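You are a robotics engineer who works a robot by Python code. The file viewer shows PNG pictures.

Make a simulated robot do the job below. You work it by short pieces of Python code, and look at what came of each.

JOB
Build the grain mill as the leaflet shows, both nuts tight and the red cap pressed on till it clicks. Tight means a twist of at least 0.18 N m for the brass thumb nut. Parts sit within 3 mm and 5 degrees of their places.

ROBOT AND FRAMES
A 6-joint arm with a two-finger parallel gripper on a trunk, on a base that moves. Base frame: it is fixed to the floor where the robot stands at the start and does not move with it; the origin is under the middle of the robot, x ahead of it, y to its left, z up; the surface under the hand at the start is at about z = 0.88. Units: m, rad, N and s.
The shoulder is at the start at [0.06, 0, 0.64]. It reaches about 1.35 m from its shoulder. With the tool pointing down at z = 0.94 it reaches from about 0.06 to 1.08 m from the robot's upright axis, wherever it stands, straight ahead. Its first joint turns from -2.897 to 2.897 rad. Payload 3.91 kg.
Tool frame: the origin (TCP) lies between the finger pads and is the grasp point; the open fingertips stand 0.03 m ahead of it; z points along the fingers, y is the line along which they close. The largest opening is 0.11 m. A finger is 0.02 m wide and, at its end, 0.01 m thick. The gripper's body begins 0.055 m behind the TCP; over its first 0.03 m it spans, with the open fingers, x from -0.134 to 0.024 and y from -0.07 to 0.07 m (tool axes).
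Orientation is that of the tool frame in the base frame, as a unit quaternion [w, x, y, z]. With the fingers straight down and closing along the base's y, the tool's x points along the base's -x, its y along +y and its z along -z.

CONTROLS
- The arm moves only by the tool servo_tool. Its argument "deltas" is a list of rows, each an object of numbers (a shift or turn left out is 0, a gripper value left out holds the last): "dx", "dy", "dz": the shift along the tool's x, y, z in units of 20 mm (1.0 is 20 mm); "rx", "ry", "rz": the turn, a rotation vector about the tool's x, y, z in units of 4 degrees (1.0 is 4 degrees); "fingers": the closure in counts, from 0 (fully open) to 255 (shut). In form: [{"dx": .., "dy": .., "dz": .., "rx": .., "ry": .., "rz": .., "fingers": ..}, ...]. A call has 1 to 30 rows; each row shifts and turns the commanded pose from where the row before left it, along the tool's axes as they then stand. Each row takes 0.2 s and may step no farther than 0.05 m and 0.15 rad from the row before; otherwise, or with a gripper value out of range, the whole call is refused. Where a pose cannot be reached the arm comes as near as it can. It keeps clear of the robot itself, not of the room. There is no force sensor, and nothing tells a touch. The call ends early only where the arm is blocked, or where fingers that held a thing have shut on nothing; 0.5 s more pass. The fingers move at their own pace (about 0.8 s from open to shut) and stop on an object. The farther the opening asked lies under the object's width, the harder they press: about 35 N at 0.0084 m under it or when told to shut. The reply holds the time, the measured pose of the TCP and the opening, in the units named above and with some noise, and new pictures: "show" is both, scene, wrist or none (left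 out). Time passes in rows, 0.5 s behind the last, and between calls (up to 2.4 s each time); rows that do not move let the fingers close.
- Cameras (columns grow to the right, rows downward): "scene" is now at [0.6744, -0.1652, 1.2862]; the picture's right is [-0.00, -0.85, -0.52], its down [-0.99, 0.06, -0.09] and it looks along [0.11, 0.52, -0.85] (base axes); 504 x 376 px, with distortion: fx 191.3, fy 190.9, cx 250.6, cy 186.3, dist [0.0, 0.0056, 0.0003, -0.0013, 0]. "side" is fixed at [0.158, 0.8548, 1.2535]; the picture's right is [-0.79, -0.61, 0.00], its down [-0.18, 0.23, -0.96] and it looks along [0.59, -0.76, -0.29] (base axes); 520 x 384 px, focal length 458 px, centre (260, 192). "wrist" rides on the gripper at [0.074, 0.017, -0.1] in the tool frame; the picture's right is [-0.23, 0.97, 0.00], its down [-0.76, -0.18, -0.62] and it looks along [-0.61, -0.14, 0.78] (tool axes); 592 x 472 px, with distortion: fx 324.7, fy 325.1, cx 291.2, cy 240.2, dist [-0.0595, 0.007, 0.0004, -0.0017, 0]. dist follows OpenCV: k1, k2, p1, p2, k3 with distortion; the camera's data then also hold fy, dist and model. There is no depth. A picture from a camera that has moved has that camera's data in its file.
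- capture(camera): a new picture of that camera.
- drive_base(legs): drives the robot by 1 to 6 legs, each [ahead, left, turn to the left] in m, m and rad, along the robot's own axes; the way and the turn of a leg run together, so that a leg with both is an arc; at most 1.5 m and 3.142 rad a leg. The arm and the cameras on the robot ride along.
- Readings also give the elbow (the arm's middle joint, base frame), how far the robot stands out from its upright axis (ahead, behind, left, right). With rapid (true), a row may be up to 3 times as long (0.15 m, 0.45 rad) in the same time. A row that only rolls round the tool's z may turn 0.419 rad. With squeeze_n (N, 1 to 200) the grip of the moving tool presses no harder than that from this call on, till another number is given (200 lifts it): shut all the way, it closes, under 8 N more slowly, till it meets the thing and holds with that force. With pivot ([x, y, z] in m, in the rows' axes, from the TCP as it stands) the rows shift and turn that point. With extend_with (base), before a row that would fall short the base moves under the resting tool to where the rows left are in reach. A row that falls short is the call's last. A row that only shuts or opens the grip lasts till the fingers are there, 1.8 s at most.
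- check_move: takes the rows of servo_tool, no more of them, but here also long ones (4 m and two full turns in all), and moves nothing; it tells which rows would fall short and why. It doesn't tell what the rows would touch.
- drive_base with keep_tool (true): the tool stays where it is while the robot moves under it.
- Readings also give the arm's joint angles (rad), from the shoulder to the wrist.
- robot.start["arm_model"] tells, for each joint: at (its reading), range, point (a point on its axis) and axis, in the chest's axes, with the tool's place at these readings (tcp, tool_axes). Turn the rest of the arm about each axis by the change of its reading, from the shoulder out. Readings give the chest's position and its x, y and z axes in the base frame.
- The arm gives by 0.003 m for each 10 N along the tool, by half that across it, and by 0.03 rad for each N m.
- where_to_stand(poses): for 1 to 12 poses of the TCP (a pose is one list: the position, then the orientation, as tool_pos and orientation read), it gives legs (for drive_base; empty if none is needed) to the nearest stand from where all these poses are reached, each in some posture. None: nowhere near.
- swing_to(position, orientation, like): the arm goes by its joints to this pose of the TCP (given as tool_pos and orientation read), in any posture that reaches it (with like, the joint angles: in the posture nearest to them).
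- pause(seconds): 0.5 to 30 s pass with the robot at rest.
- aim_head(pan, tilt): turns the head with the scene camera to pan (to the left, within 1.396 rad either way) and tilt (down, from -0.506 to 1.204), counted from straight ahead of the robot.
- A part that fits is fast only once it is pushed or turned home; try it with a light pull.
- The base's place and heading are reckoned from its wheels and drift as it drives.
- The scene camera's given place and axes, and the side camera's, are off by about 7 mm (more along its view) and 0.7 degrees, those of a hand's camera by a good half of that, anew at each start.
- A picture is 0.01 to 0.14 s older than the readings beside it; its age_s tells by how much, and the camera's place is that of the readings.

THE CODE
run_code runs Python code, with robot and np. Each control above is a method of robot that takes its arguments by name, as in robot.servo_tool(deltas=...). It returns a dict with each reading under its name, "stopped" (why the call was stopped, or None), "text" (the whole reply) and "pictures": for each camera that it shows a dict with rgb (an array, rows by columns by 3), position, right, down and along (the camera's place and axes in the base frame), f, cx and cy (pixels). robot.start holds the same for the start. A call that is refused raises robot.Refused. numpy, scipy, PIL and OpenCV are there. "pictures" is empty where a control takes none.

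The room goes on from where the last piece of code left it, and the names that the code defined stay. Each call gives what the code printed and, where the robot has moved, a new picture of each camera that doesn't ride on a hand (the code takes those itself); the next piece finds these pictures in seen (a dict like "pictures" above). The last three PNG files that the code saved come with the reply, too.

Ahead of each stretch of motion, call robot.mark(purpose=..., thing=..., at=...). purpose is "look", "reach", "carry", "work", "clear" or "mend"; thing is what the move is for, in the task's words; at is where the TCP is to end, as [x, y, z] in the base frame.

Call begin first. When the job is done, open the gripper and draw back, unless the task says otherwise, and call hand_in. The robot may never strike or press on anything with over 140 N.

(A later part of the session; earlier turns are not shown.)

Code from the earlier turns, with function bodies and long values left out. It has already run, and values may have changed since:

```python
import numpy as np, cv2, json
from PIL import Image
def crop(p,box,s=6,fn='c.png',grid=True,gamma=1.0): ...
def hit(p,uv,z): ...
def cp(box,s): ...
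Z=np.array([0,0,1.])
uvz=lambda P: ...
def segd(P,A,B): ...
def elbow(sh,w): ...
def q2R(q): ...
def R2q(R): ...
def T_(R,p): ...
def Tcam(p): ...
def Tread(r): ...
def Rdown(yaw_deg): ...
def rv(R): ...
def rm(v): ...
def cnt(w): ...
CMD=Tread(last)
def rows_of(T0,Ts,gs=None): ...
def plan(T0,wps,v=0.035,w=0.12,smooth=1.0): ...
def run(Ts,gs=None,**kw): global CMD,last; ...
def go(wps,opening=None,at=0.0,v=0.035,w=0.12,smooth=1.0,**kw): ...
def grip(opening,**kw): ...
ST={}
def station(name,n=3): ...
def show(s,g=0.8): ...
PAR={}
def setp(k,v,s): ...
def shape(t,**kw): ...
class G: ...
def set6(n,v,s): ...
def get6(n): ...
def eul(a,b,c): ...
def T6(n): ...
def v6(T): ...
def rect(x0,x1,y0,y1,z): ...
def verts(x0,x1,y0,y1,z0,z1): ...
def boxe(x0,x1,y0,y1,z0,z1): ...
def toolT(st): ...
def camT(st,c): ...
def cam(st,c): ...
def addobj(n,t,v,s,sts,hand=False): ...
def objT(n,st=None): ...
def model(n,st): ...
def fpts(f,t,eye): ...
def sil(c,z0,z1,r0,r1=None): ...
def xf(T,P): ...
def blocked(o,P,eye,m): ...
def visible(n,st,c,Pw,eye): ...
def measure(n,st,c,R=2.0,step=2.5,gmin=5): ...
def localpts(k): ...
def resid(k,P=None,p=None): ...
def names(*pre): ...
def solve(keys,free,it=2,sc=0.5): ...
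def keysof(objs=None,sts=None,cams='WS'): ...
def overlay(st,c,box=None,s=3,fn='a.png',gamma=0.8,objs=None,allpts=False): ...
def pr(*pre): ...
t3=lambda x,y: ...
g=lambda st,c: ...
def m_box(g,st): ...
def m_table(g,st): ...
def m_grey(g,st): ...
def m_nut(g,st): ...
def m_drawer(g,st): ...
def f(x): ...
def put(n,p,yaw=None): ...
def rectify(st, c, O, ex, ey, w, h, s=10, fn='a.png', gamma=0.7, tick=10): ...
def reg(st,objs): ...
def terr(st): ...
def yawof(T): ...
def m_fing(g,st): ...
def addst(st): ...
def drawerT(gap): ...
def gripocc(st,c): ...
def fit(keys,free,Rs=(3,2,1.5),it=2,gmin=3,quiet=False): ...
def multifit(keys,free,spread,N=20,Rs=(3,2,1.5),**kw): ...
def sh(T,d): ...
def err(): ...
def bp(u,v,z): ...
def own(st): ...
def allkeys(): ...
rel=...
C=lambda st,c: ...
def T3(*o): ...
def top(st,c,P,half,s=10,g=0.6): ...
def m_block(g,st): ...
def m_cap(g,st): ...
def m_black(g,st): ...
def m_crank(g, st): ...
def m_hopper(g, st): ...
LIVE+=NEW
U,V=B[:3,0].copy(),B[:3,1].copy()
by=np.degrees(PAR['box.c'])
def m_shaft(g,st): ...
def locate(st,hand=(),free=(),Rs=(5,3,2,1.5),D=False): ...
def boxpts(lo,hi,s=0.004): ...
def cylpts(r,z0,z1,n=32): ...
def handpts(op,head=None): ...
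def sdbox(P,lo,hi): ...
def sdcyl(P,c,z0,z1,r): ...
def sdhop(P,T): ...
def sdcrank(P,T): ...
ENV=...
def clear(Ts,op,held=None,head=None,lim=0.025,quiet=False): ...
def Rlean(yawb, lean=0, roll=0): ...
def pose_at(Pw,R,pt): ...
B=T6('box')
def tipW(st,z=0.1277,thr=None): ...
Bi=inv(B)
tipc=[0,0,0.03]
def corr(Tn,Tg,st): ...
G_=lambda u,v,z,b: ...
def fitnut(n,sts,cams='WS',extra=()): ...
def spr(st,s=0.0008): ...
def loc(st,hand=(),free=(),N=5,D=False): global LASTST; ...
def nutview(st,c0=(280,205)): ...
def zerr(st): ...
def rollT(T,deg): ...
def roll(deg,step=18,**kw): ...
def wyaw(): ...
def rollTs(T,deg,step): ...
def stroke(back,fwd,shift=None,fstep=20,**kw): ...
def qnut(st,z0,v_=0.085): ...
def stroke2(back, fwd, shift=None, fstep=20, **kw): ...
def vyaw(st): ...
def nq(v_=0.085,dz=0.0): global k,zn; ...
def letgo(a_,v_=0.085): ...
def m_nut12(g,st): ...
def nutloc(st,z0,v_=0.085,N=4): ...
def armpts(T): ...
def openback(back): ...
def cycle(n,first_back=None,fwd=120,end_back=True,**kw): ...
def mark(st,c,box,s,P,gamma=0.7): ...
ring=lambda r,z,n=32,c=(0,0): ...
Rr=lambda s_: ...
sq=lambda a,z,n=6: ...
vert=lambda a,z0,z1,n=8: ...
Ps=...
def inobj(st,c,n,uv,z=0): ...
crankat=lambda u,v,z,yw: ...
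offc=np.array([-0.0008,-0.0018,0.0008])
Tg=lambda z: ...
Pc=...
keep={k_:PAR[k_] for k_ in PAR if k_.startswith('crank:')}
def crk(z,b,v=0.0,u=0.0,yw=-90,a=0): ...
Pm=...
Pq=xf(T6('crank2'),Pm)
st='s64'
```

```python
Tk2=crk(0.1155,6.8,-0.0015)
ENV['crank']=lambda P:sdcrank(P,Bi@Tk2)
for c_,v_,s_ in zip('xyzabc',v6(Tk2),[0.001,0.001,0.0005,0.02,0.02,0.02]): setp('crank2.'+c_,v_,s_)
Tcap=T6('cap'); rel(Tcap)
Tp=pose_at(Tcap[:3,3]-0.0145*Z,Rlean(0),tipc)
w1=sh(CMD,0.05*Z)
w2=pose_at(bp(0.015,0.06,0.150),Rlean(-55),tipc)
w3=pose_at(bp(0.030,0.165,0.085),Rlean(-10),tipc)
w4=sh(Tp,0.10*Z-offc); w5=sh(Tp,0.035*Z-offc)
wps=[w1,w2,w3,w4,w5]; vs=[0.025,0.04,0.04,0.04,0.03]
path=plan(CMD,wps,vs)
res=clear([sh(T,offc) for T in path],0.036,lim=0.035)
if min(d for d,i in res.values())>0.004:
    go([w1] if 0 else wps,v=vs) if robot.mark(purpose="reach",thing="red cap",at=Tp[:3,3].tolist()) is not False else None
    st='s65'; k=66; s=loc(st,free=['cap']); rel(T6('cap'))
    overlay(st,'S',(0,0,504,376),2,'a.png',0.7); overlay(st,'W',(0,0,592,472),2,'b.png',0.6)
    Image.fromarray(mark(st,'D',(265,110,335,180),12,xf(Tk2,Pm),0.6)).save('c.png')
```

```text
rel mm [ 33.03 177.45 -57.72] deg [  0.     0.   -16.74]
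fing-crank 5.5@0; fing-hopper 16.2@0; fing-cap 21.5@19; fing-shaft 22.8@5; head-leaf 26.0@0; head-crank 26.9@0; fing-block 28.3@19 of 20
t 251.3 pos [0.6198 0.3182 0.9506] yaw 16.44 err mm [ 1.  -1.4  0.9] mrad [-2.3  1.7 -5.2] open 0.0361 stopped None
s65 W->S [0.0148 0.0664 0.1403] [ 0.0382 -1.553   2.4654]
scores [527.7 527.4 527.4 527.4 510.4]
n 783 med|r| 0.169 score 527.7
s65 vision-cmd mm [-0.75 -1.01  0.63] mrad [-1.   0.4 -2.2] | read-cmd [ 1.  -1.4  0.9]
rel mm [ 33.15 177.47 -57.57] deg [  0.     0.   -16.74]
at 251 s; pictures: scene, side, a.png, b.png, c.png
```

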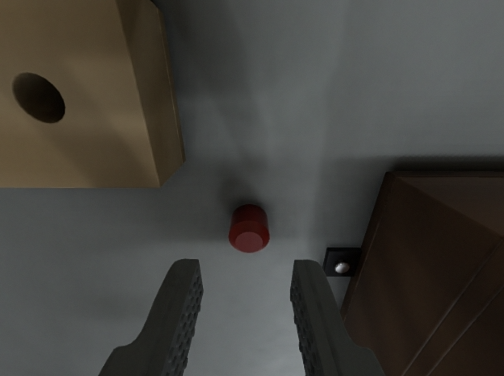

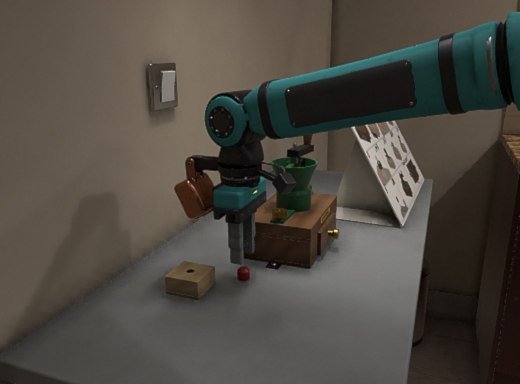

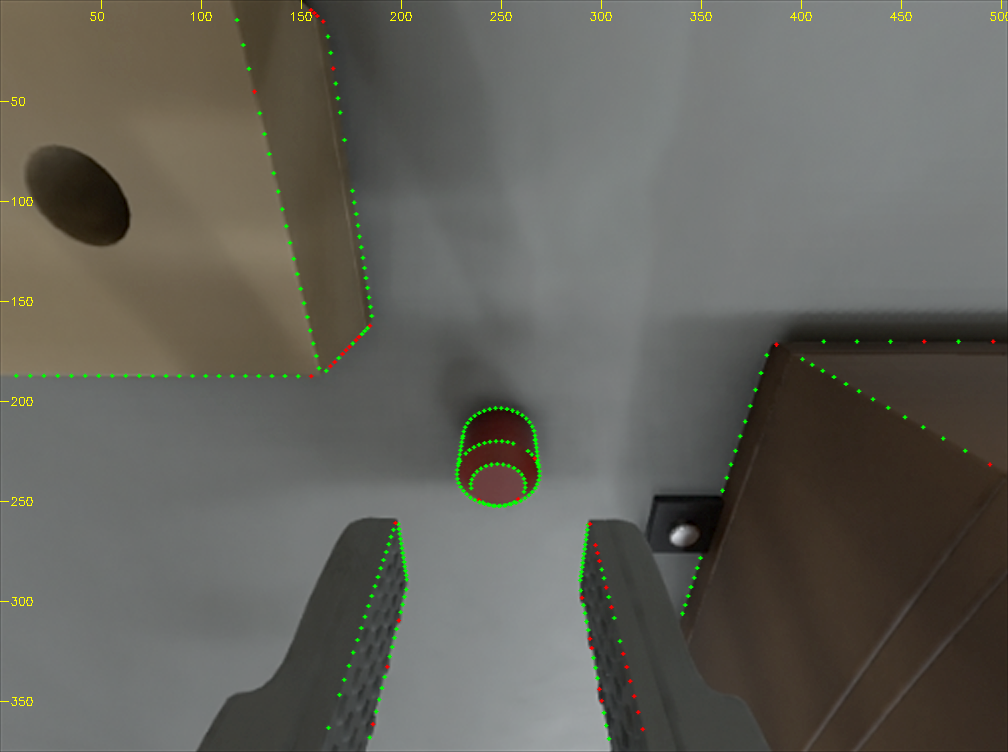

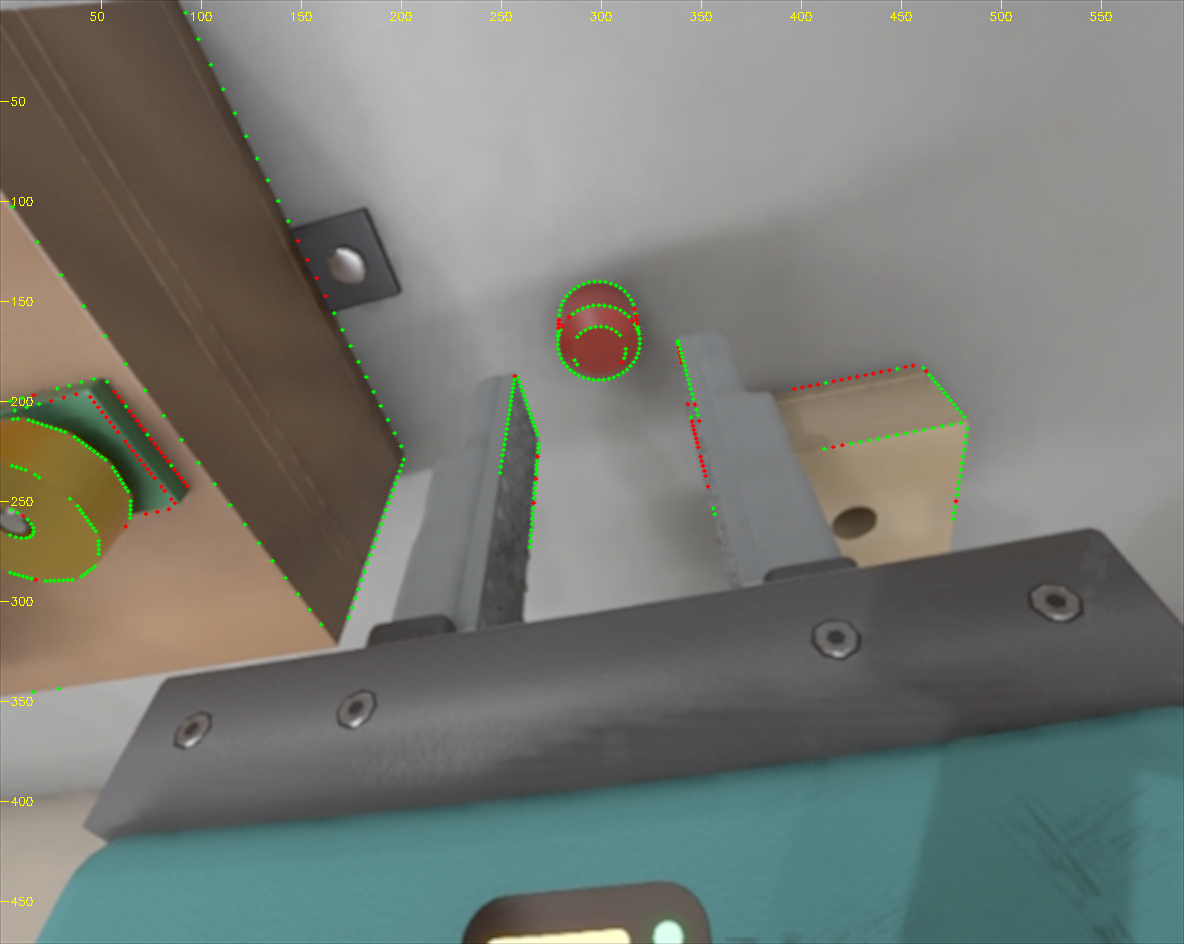

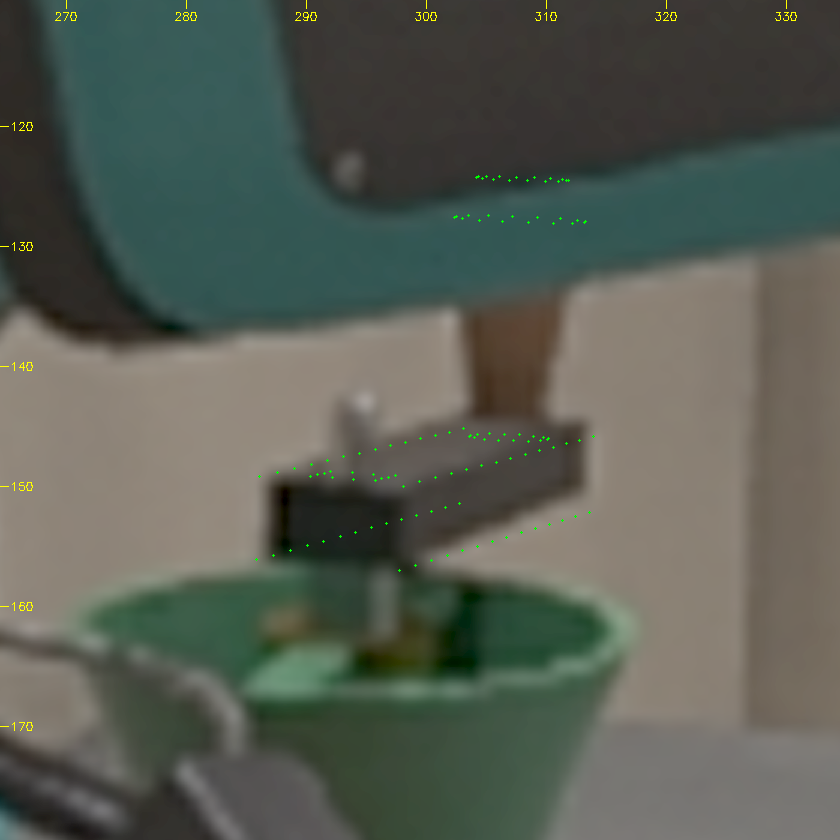

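```python
Tcap=T6('cap')
Tp=pose_at(Tcap[:3,3]-0.0145*Z,Rlean(0),tipc)
Tcmd=corr(toolT('s65'),Tp,'s65')
res=clear([sh(Tp,0.015*Z),Tp],0.036)
assert min(d for d,i in res.values())>0.004
go([sh(Tcmd,0.018*Z),Tcmd],v=0.02)
r=grip(0.0)
assert 0.018<r['opening']<0.024
LIVE.remove('cap'); del ENV['cap']
held=cylpts(0.011,0.0155,0.0356)
Th=pose_at(bp(0,-0.001,0.128+0.014+0.0055),Rlean(0),tipc)
w1=sh(CMD,0.08*Z); w2=pose_at(bp(0.025,0.150,0.115),Rlean(0),tipc); w3=pose_at(bp(0.012,0.075,0.160),Rlean(0),tipc)
w4=sh(Th,0.012*V+0.008*Z-offc); w5=sh(Th,-offc)
wps=[w1,w2,w3,w4,w5]; vs=[0.03,0.04,0.04,0.03,0.012]
path=plan(CMD,wps,vs)
res=clear([sh(T,offc) for T in path],0.022,held=held,lim=0.035)
if min(d for d,i in res.values())>0.004:
    robot.mark(purpose="carry",thing="red cap",at=pose_at(bp(0,-0.001,0.1205),Rlean(0),tipc)[:3,3].tolist())
    go(wps,v=vs)
    st='s66'; k=67
    keep={k_:PAR[k_] for k_ in PAR if k_.startswith('cap:')}
    addobj('capH','cap',[0,0,-0.0155,0,0,0],[0.001,0.001,0.001,0.02,0.02,0],[],hand=True)
    for k_,v_ in keep.items(): setp(k_,v_,0.0002)
    s=loc(st,hand=['capH'],free=['capH','crank2'])
    print({k_:round(float(PAR[k_]),5) for k_ in names('capH')}); rel(objT('capH',st)); rel(T6('crank2'))
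    overlay(st,'S',(0,0,504,376),2,'a.png',0.7); overlay(st,'W',(0,0,592,472),2,'b.png',0.6)
    Image.fromarray(np.hstack([overlay(st,'W',(240,90,360,250),6,None,0.7),overlay(st,'S',(190,170,310,330),6,None,0.7)])).save('c.png')
```

```text
fing-table 5.5@1; fing-cap 7.0@1; body-box 20.9@1; body-hopper 21.4@1; body-nutL 23.6@1 of 2
t 252.5 pos [0.619  0.3167 0.916 ] yaw 16.44 err mm [ 0.2 -2.1  1. ] mrad [-3.   0.1 -7.4] open 0.0361 stopped None
t 253.3 pos [0.6191 0.3165 0.9159] yaw 16.44 err mm [ 0.3 -2.3  0.9] mrad [-3.3  2.1 -7.4] open 0.0206 stopped None
held-table 8.4@0; fing-table 14.0@0; held-shaft 15.1@12; fing-shaft 20.4@12; body-nutL 22.8@0; held-crank 25.0@12; body-hopper 25.5@0; body-box 26.5@0; fing-block 26.9@0; fing-crank 30.6@12; body-studs 33.8@0 of 13
t 256.7 pos [0.6364 0.1366 1.1347] yaw 16.44 err mm [-2.1 -2.5  0.3] mrad [-2.3  1.7 -5.2] open 0.0206 stopped None
s66 W->S [0.0159 0.0652 0.1407] [ 0.0353 -1.5533  2.4642]
scores [1300.3 1292.  1278.3 1208.1 1141.7]
n 1710 med|r| 0.152 score 1321.2
s66 vision-cmd mm [-0.97 -2.04  0.01] mrad [-1.9  1.4 -2.5] | read-cmd [-2.1 -2.5  0.3]
{'capH.x': 0.00013, 'capH.y': 0.00019, 'capH.z': -0.01536, 'capH.a': -0.0215, 'capH.b': -1e-05, 'capH.c': 0.0}
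rel mm [ -0.13  -1.02 161.35] deg [-1.31  0.11 -0.15]
rel mm [ -0.37  -1.32 116.08] deg [  0.4    5.39 -89.4 ]
at 257 s; pictures: scene, side, a.png, b.png, c.png
```

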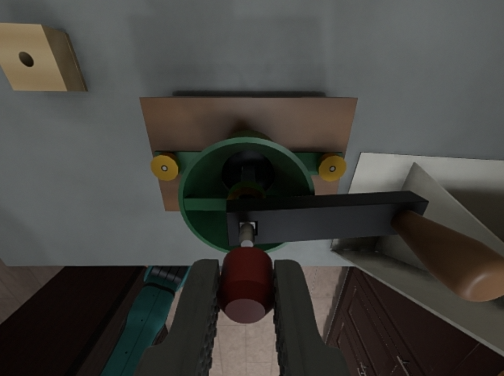

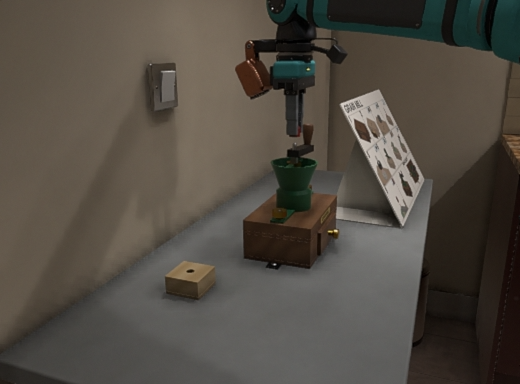

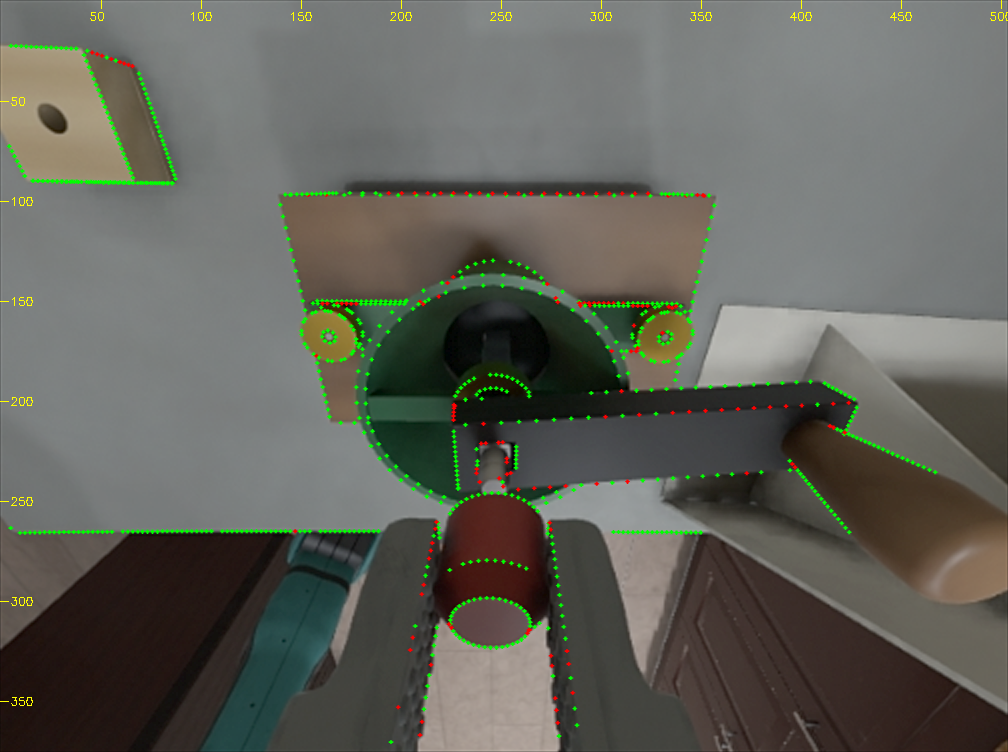

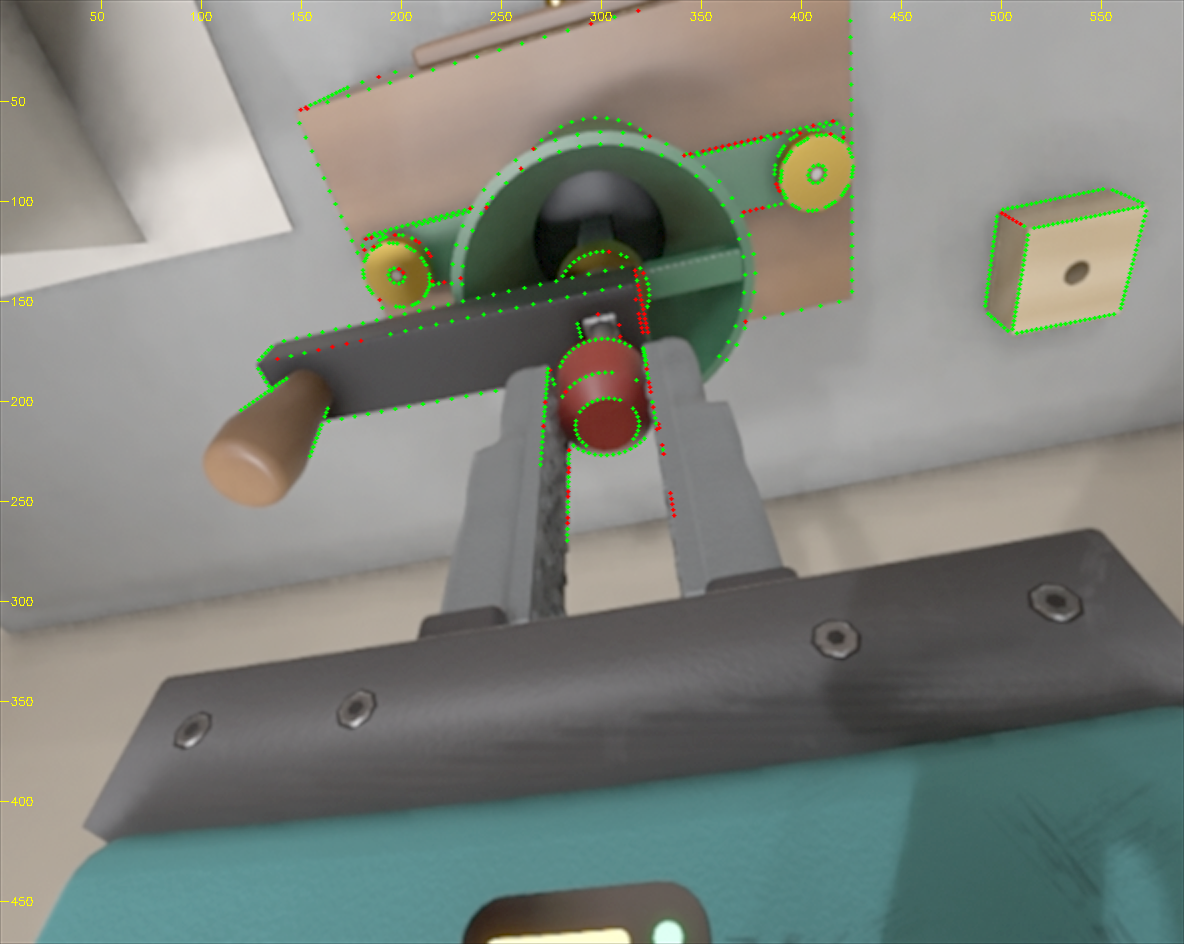

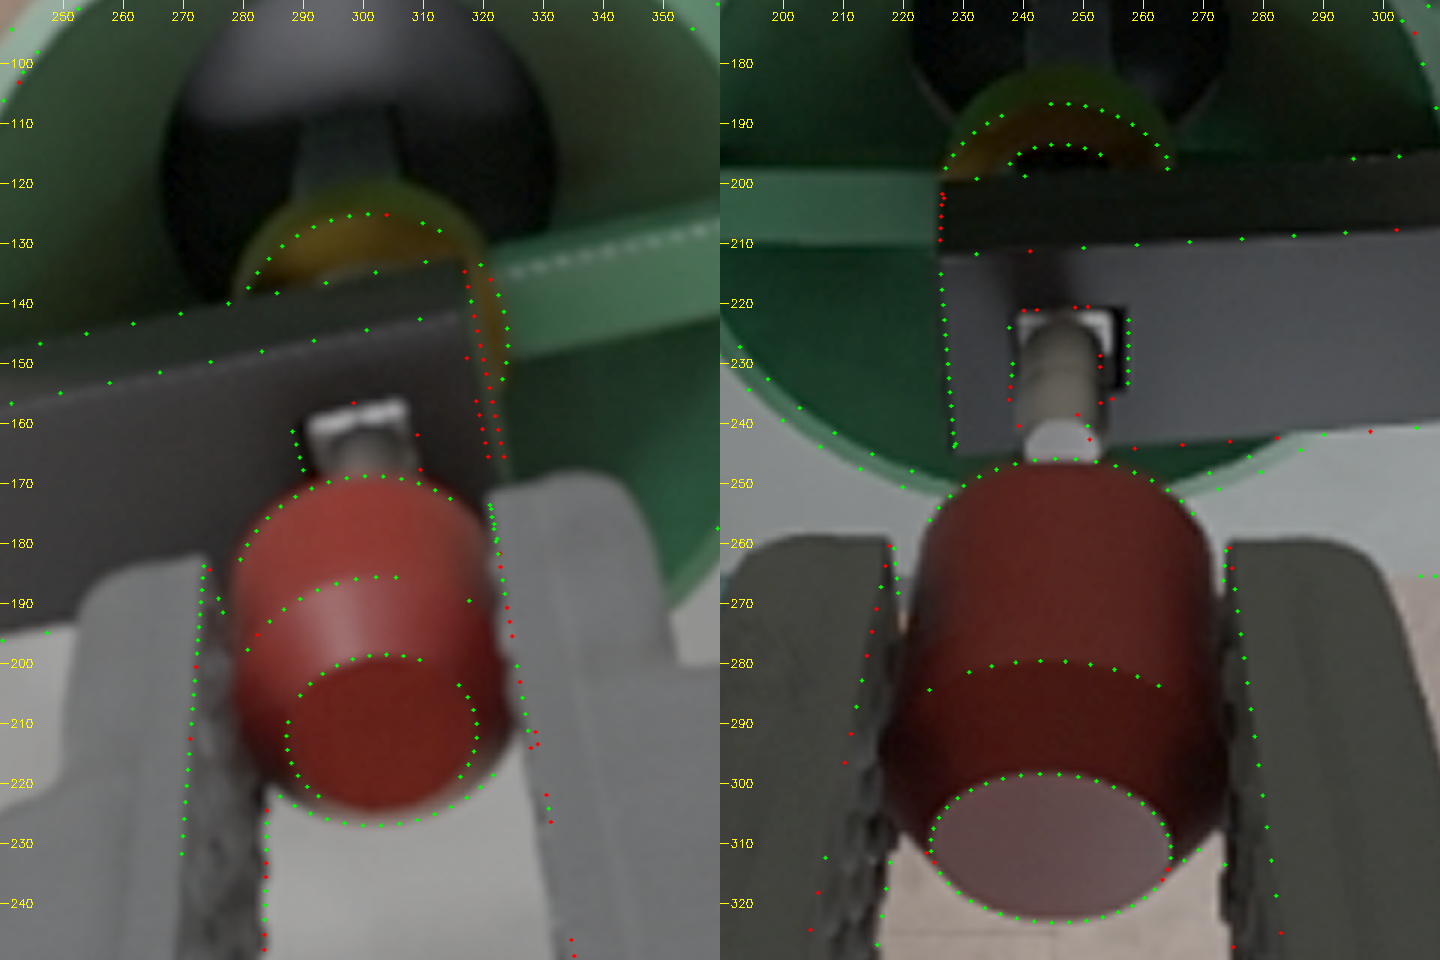

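```python
hb=lambda st,c,p,z:np.round(1000*xf(Bi,hit(C(st,c),p,B[2,3]+z)),2)
print('tip S',hb('s66','S',(246.5,244.0),0.12775),'tip near edge',hb('s66','S',(246.5,239.3),0.12775))
print('sq S',hb('s66','S',(239,221.4),0.11515),hb('s66','S',(255,221.2),0.11515))
print('sq W',hb('s66','W',(290.4,159.7),0.11515),hb('s66','W',(307.2,155.8),0.11515))
Tn=objT('capH','s66'); print('cap mouth',np.round(1000*xf(Bi,xf(Tn,np.array([0,0,-0.02]))),2))
Ts_=T_(rm([0,0,np.radians(by)])@rm([0.005,0,0]),bp(-0.0002,-0.0008,0.10235))
P2=xf(Ts_,np.vstack([sq(0.00448,0.0128),ring(0.004,0.0244,16),ring(0.003,0.0254,16)]))
Image.fromarray(np.hstack([mark('s66','W',(280,145,320,185),16,P2,0.7),mark('s66','S',(227,212,267,252),16,P2,0.7)])).save('c.png')
```

```text
tip S [ -0.69  -0.86 127.75] tip near edge [  2.38  -0.88 127.75]
sq S [  4.03   3.57 115.15] [  4.19  -5.32 115.15]
sq W [ -4.78  -5.52 115.15] [ -4.84   3.83 115.15]
cap mouth [ -0.17  -1.48 141.36]
at 257 s; pictures: c.png
```

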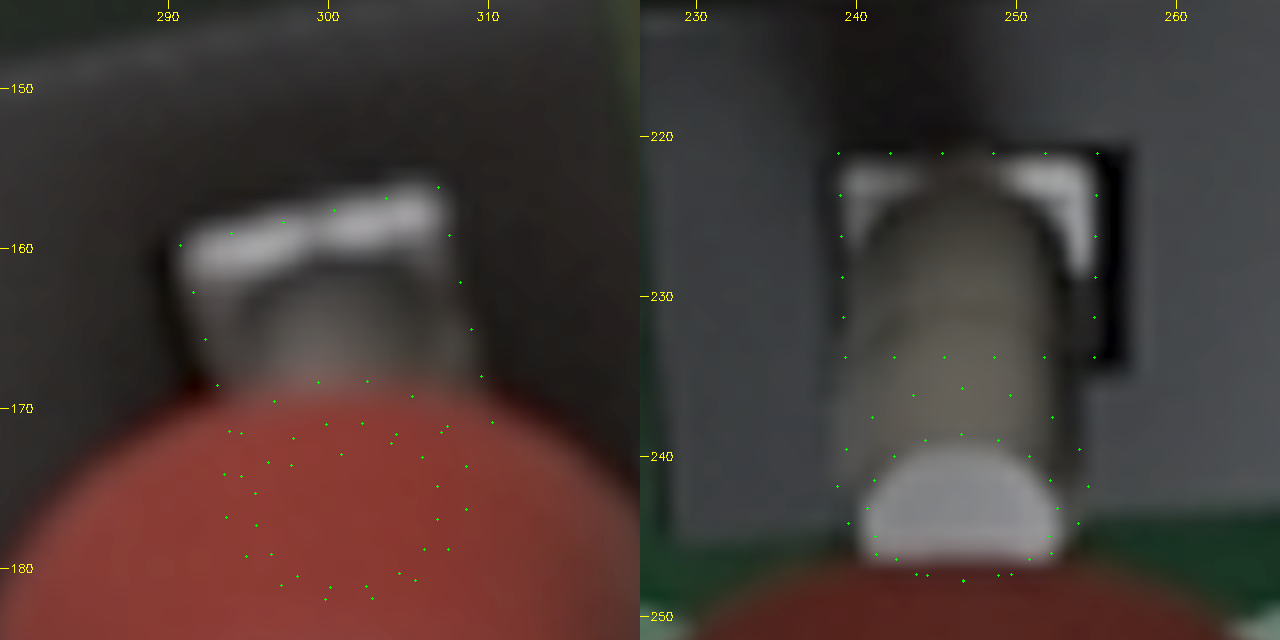

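```python
d=0.0004*V-0.0001*U
go([sh(CMD,d-0.0125*Z)],v=0.005)
st='s67'; k=68
s=loc(st,hand=['capH'])
Tn=objT('capH',st); rel(Tn); print('cap mouth',np.round(1000*xf(Bi,xf(Tn,np.array([0,0,-0.02]))),2))
Image.fromarray(np.hstack([overlay(st,'W',(240,120,360,250),5,None,0.7),overlay(st,'S',(190,200,310,330),5,None,0.7),mark(st,'S',(227,225,267,290),10,P2,0.7)])).save('c.png')
```

```text
t 258.2 pos [0.639  0.1377 1.1223] yaw 16.44 err mm [ 0.7 -1.8  0.4] mrad [-2.3  1.7 -5.2] open 0.0206 stopped None
s67 W->S [0.0161 0.0663 0.1409] [ 0.0363 -1.5528  2.4647]
scores [1303.5 1303.3 1301.3 1232.4 1203.1]
n 1675 med|r| 0.140 score 1312.7
s67 vision-cmd mm [-0.59 -1.78  0.86] mrad [-1.7  1.4 -2.5] | read-cmd [ 0.7 -1.8  0.4]
rel mm [  0.21  -0.48 149.7 ] deg [-1.3   0.11 -0.15]
cap mouth [  0.17  -0.93 129.71]
at 258 s; pictures: scene, side, c.png
```

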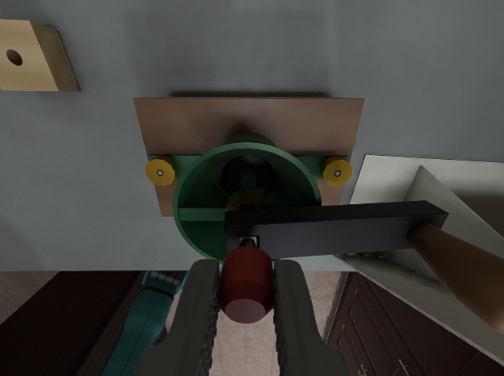

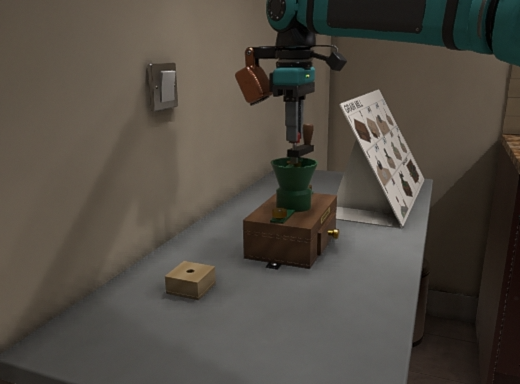

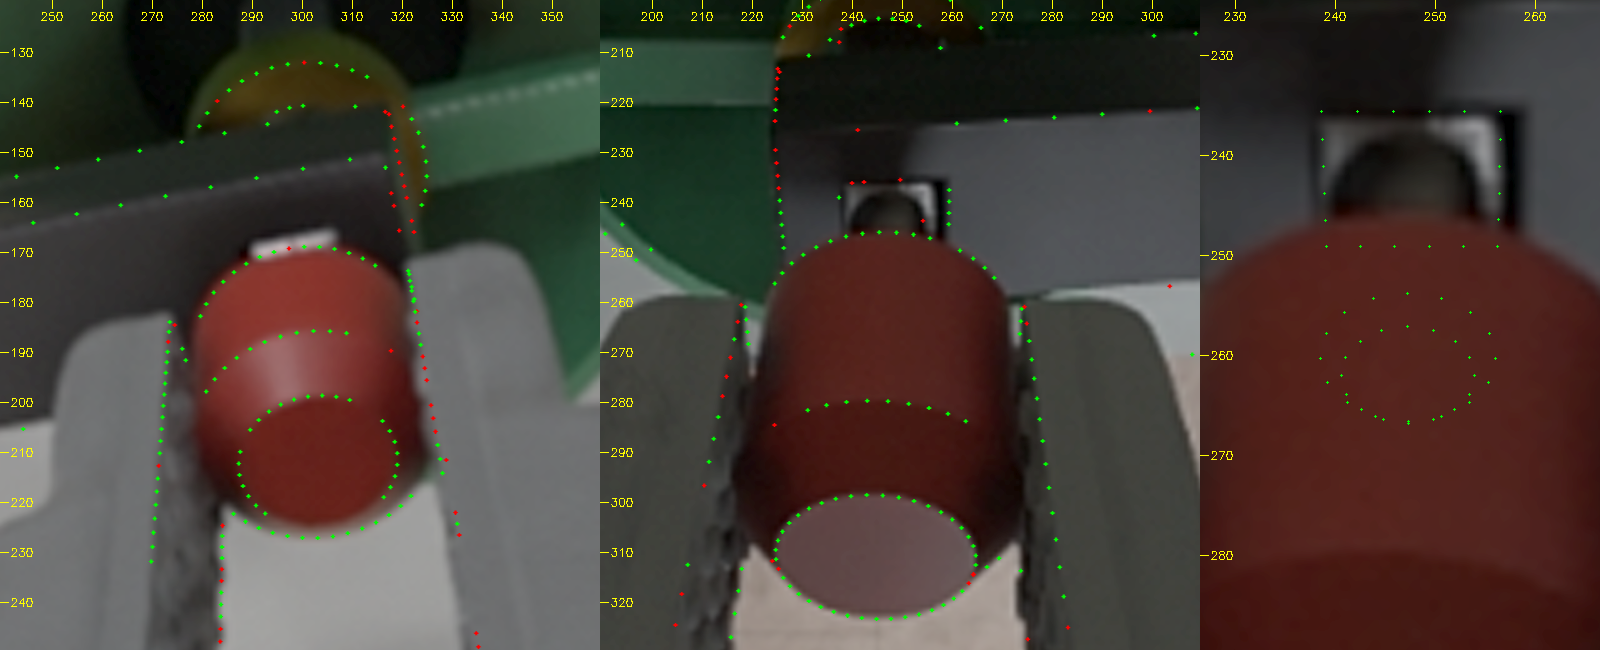

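```python
d=-0.0005*U
robot.mark(purpose="work",thing="red cap",at=sh(CMD,d-0.015*Z)[:3,3].tolist())
go([sh(CMD,d-0.001*Z),sh(CMD,d-0.0140*Z)],v=[0.0015,0.003])
def capq():
    global k
    st='s%d'%k; k+=1
    for n_,sg in (('capH',[0.001,0.001,0.002,0.02,0.02,0]),('crank2',[0.001,0.001,0.001,0.02,0.04,0.02])):
        for c_,s_ in zip('xyzabc',sg): setp(n_+'.'+c_,PAR[n_+'.'+c_],s_)
    s=loc(st,hand=['capH'],free=['capH'])
    best=None; P0={k_:PAR[k_] for k_ in names('crank2')}; T0=T6('crank2'); e0=xf(Bi,T0[:3,3])
    for b_ in (0,1,2,3,4,5,6):
        for c_,v_,s_ in zip('xyzabc',v6(crk(0.1150+0.0002*b_,b_,e0[1],e0[0],-89.6)),[0.001,0.001,0.001,0.02,0.02,0.02]): setp('crank2.'+c_,v_,s_)
        sc=fit(keysof(['crank2'],[st],'WS'),names('crank2'),Rs=(3,2,1.5),quiet=True,it=3)
        if best is None or sc>best[0]: best=(sc,{k_:PAR[k_] for k_ in names('crank2')})
    PAR.update(best[1])
    print('cap in hand',np.round([1000*PAR[k_] for k_ in names('capH')],2)); print('cap',end=' '); rel(objT('capH',st)); print('crank',end=' '); rel(T6('crank2'))
    Image.fromarray(np.hstack([overlay(st,'W',(80,110,380,310),3,None,0.7),overlay(st,'S',(200,176,504,376),3,None,0.7)])).save('b.png')
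    crop(ST[st]['D'],(270,105,335,170),10,'c.png',gamma=0.6)
    return st
st=capq()
```

```text
t 259.9 pos [0.6378 0.1363 1.1114] yaw 16.44 err mm [-0.  -3.1  3.5] mrad [ 0.   0.  -5.2] open 0.0206 stopped None
s68 W->S [0.0153 0.0663 0.1401] [ 0.0373 -1.5536  2.4648]
scores [1288.8 1288.4 1285.5 1281.5 1238.7]
n 1664 med|r| 0.145 score 1303.6
s68 vision-cmd mm [-1.02 -1.99  3.12] mrad [-0.8  0.7 -2.4] | read-cmd [-0.  -3.1  3.5]
cap in hand [  0.19   0.17 -15.45 -21.21  -0.76   0.  ]
cap rel mm [ -0.68  -0.56 137.87] deg [-1.25  0.01 -0.14]
crank rel mm [ -0.45  -1.21 116.02] deg [  0.32   5.29 -89.39]
at 260 s; pictures: scene, side, b.png, c.png
```

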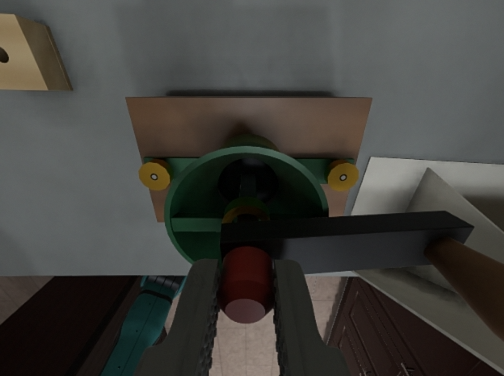

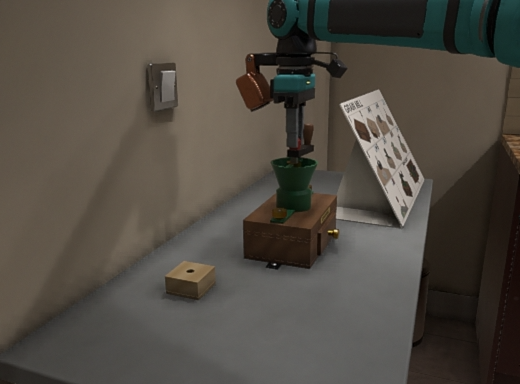

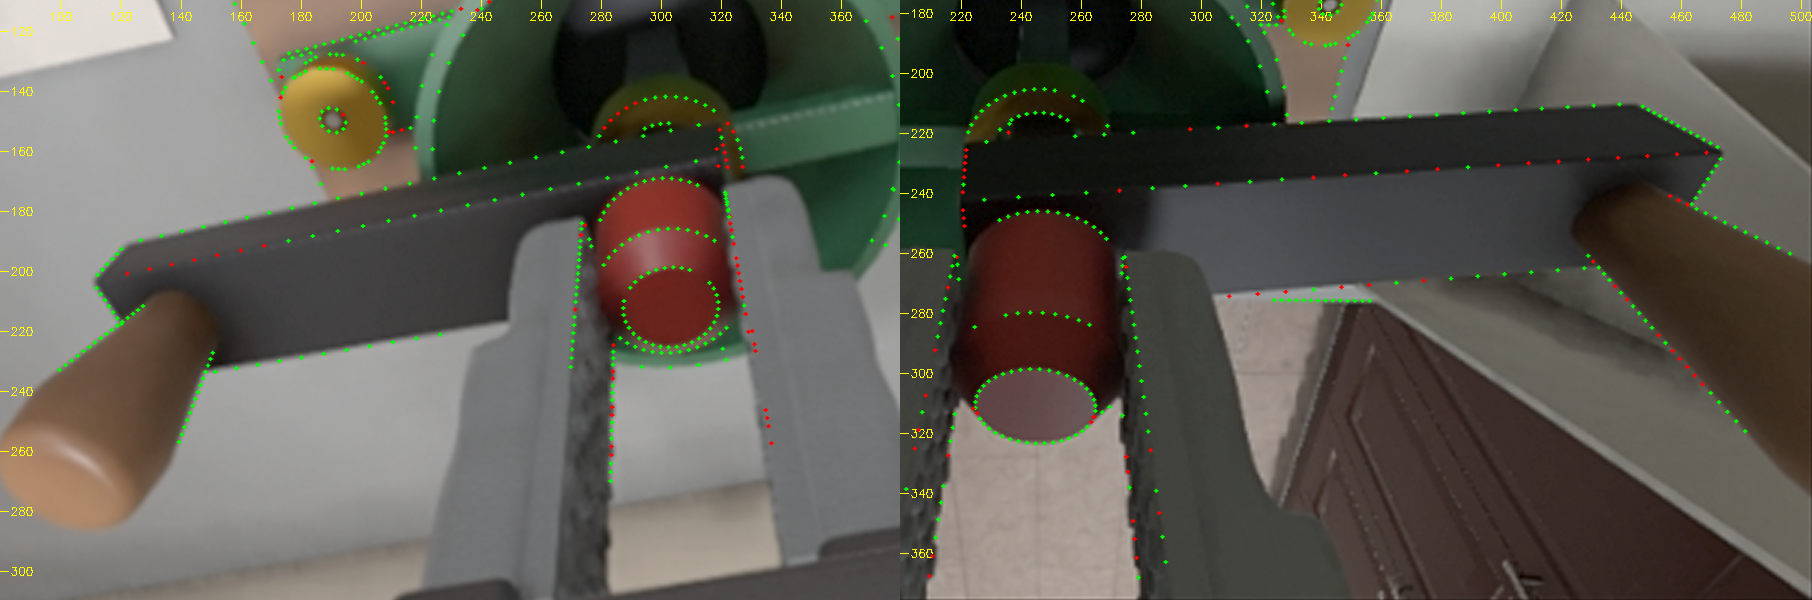

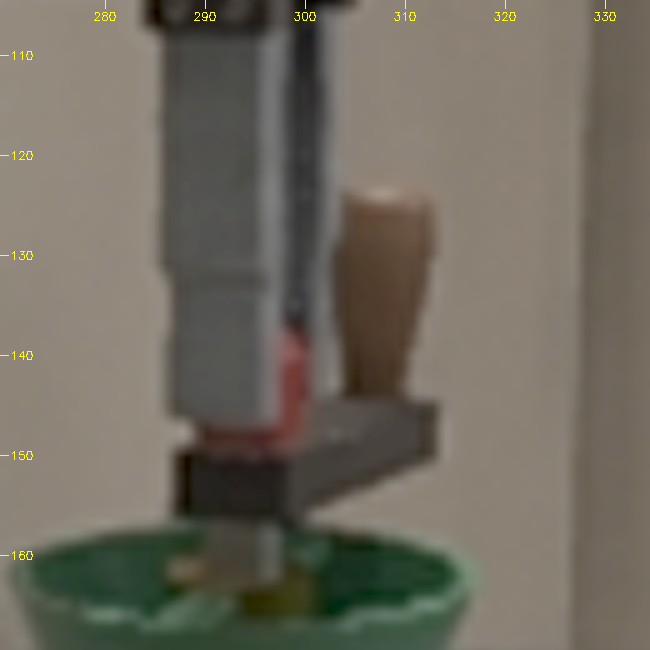

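```python
go([sh(CMD,-0.006*Z+0.0002*U)],v=0.002)
st=capq()
```

```text
t 261.2 pos [0.6365 0.1373 1.1103] yaw 16.55 err mm [-1.5 -2.1  8.4] mrad [ 2.6 -3.7 -3.2] open 0.0206 stopped None
s69 W->S [0.015  0.0658 0.1417] [ 0.0382 -1.5524  2.4668]
scores [1190.8 1186.4 1186.1 1177.5 1134.4]
n 1538 med|r| 0.142 score 1215.4
s69 vision-cmd mm [-1.5 -1.4  7.8] mrad [ 0.5 -2.1 -2.2] | read-cmd [-1.5 -2.1  8.4]
cap in hand [  0.13   0.16 -15.35 -16.3   -2.45   0.  ]
cap rel mm [ -0.79   0.14 136.64] deg [-0.94 -0.26 -0.13]
crank rel mm [ -0.72  -0.57 115.83] deg [  0.04   4.22 -89.67]
at 261 s; pictures: scene, side, b.png, c.png
```

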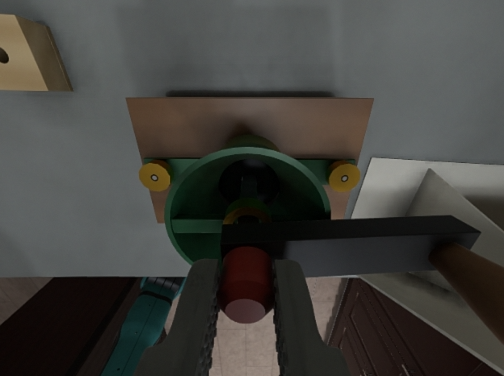

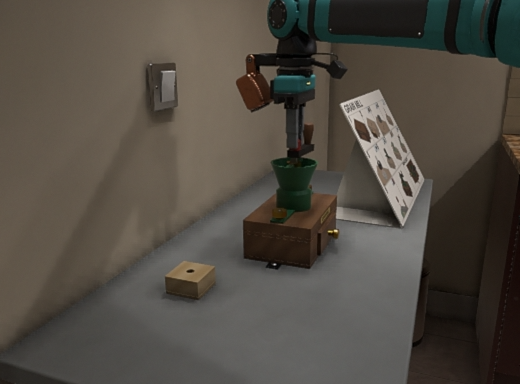

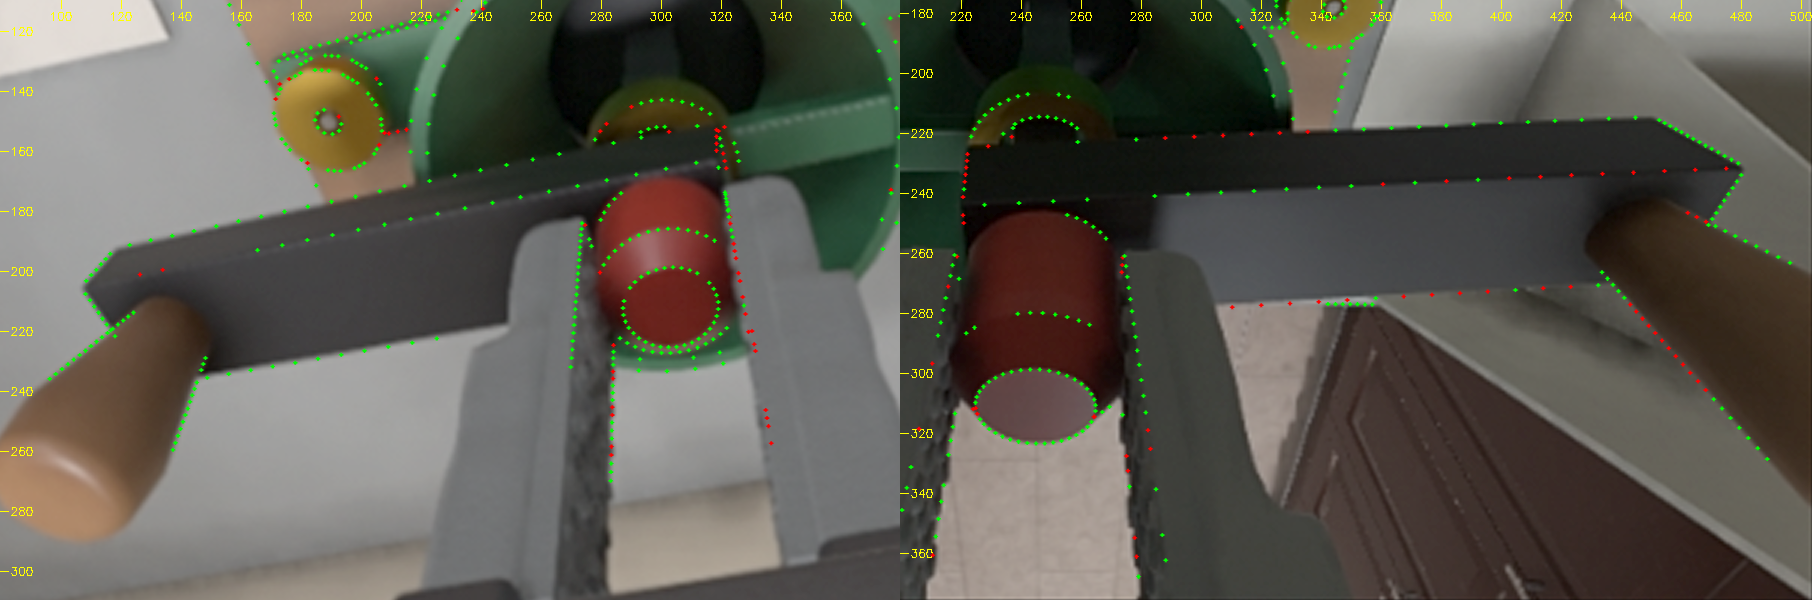

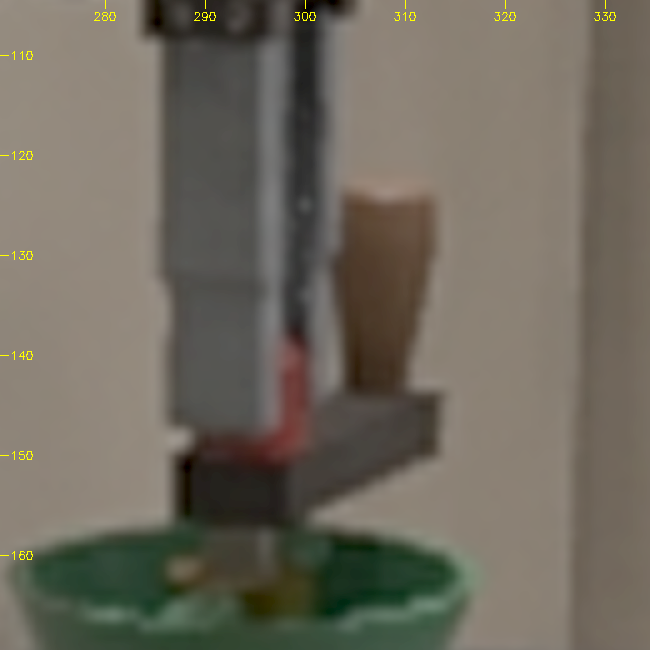

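```python
go([sh(CMD,-0.005*Z+0.0006*U-0.0002*V)],v=0.002)
st=capq()
```

```text
t 262.6 pos [0.6369 0.1374 1.1084] yaw 16.55 err mm [-1.8 -2.  11.5] mrad [-1.7 -2.3 -3.2] open 0.0206 stopped None
s70 W->S [0.0149 0.0652 0.1402] [ 0.0357 -1.5543  2.465 ]
scores [1268.3 1268.  1265.9 1265.6 1189.8]
n 1627 med|r| 0.162 score 1270.5
s70 vision-cmd mm [-1.77 -1.65 11.21] mrad [-2.5 -3.9 -1.3] | read-cmd [-1.8 -2.  11.5]
cap in hand [  0.1   -0.   -13.7   11.25  -1.2    0.  ]
cap rel mm [ -0.54  -0.43 136.71] deg [ 0.44 -0.24 -0.08]
crank rel mm [ -0.51  -0.63 116.06] deg [ -0.08   4.69 -89.78]
at 263 s; pictures: scene, side, b.png, c.png
```

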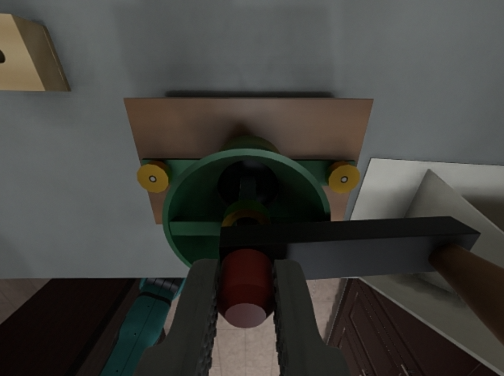

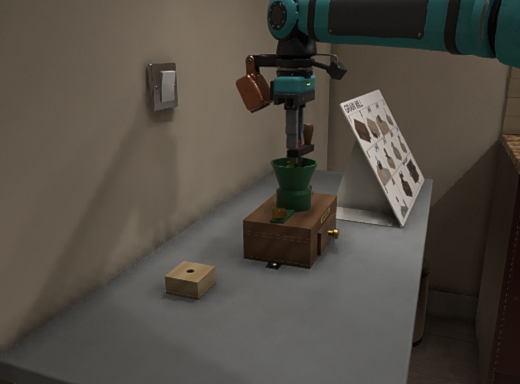

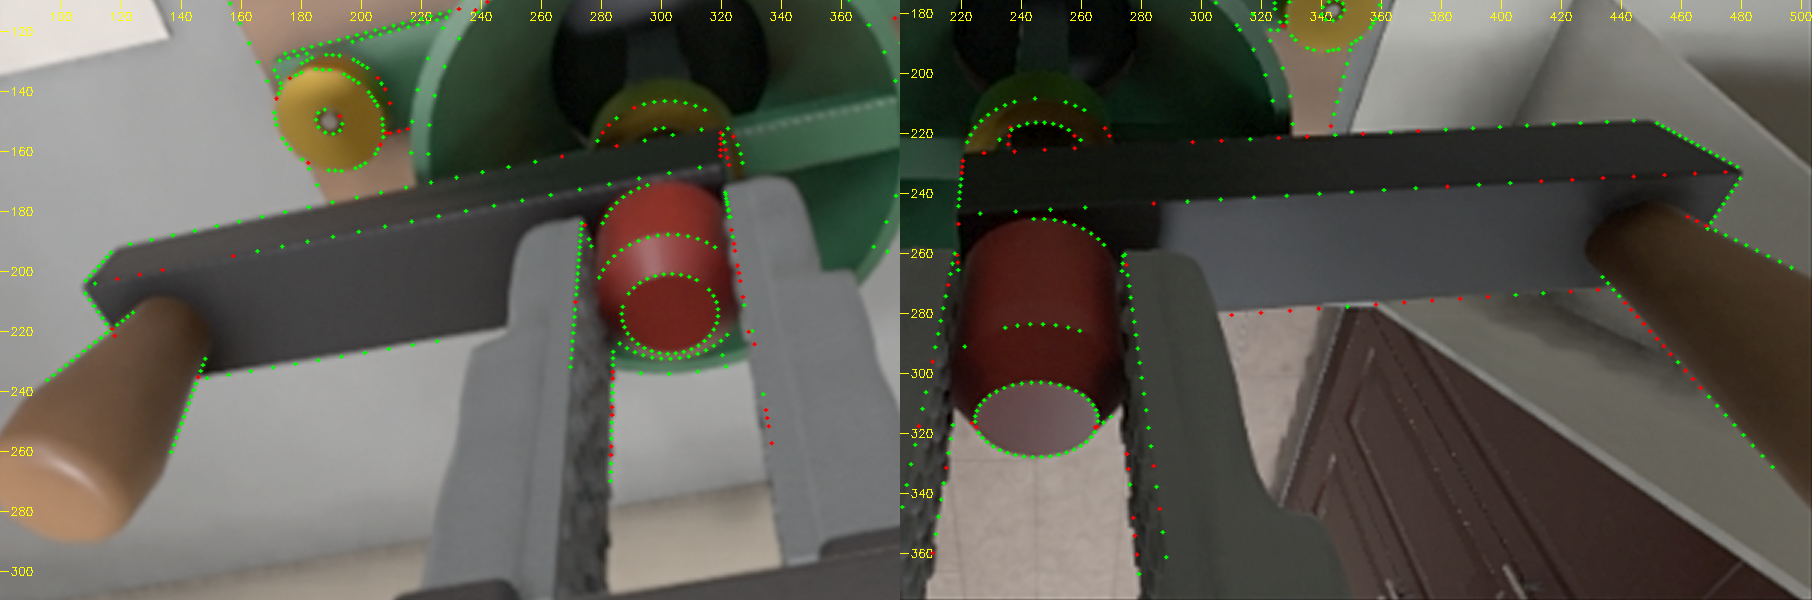

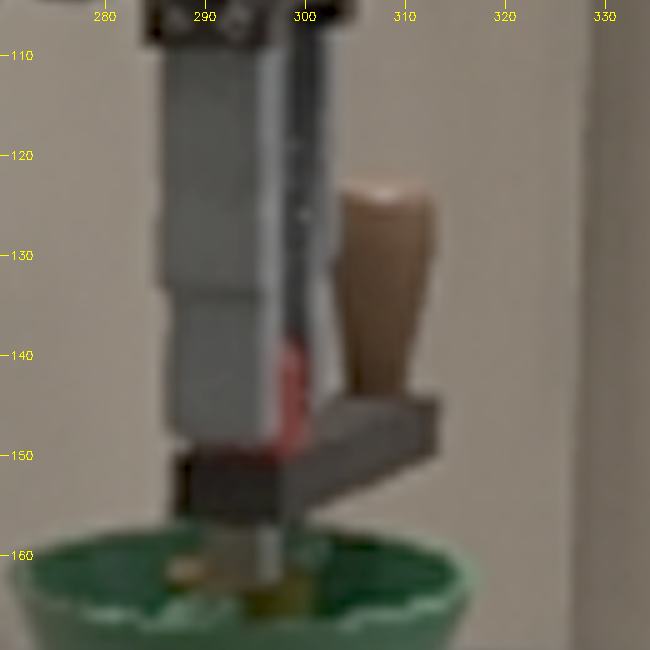

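```python
go([sh(CMD,-0.0004*U+0.0002*V+0.0124*Z)],v=0.004)
st=capq()
```

```text
t 264.0 pos [0.6381 0.1376 1.1078] yaw 16.55 err mm [-0.1 -1.9 -1.5] mrad [-2.3  1.7 -3.2] open 0.0204 stopped None
s71 W->S [0.0146 0.0654 0.1404] [ 0.0374 -1.5524  2.4657]
scores [1260.3 1260.  1259.8 1259.5 1257.8]
n 1629 med|r| 0.171 score 1263.5
s71 vision-cmd mm [-0.77 -1.63 -1.24] mrad [-1.5  0.9 -2.6] | read-cmd [-0.1 -1.9 -1.5]
cap in hand [  0.08   0.02 -13.54  12.56  -0.78   0.  ]
cap rel mm [ -0.06  -0.45 136.82] deg [ 0.65  0.03 -0.15]
crank rel mm [ -0.08  -0.69 116.06] deg [ -0.24   4.73 -89.94]
at 264 s; pictures: scene, side, b.png, c.png
```

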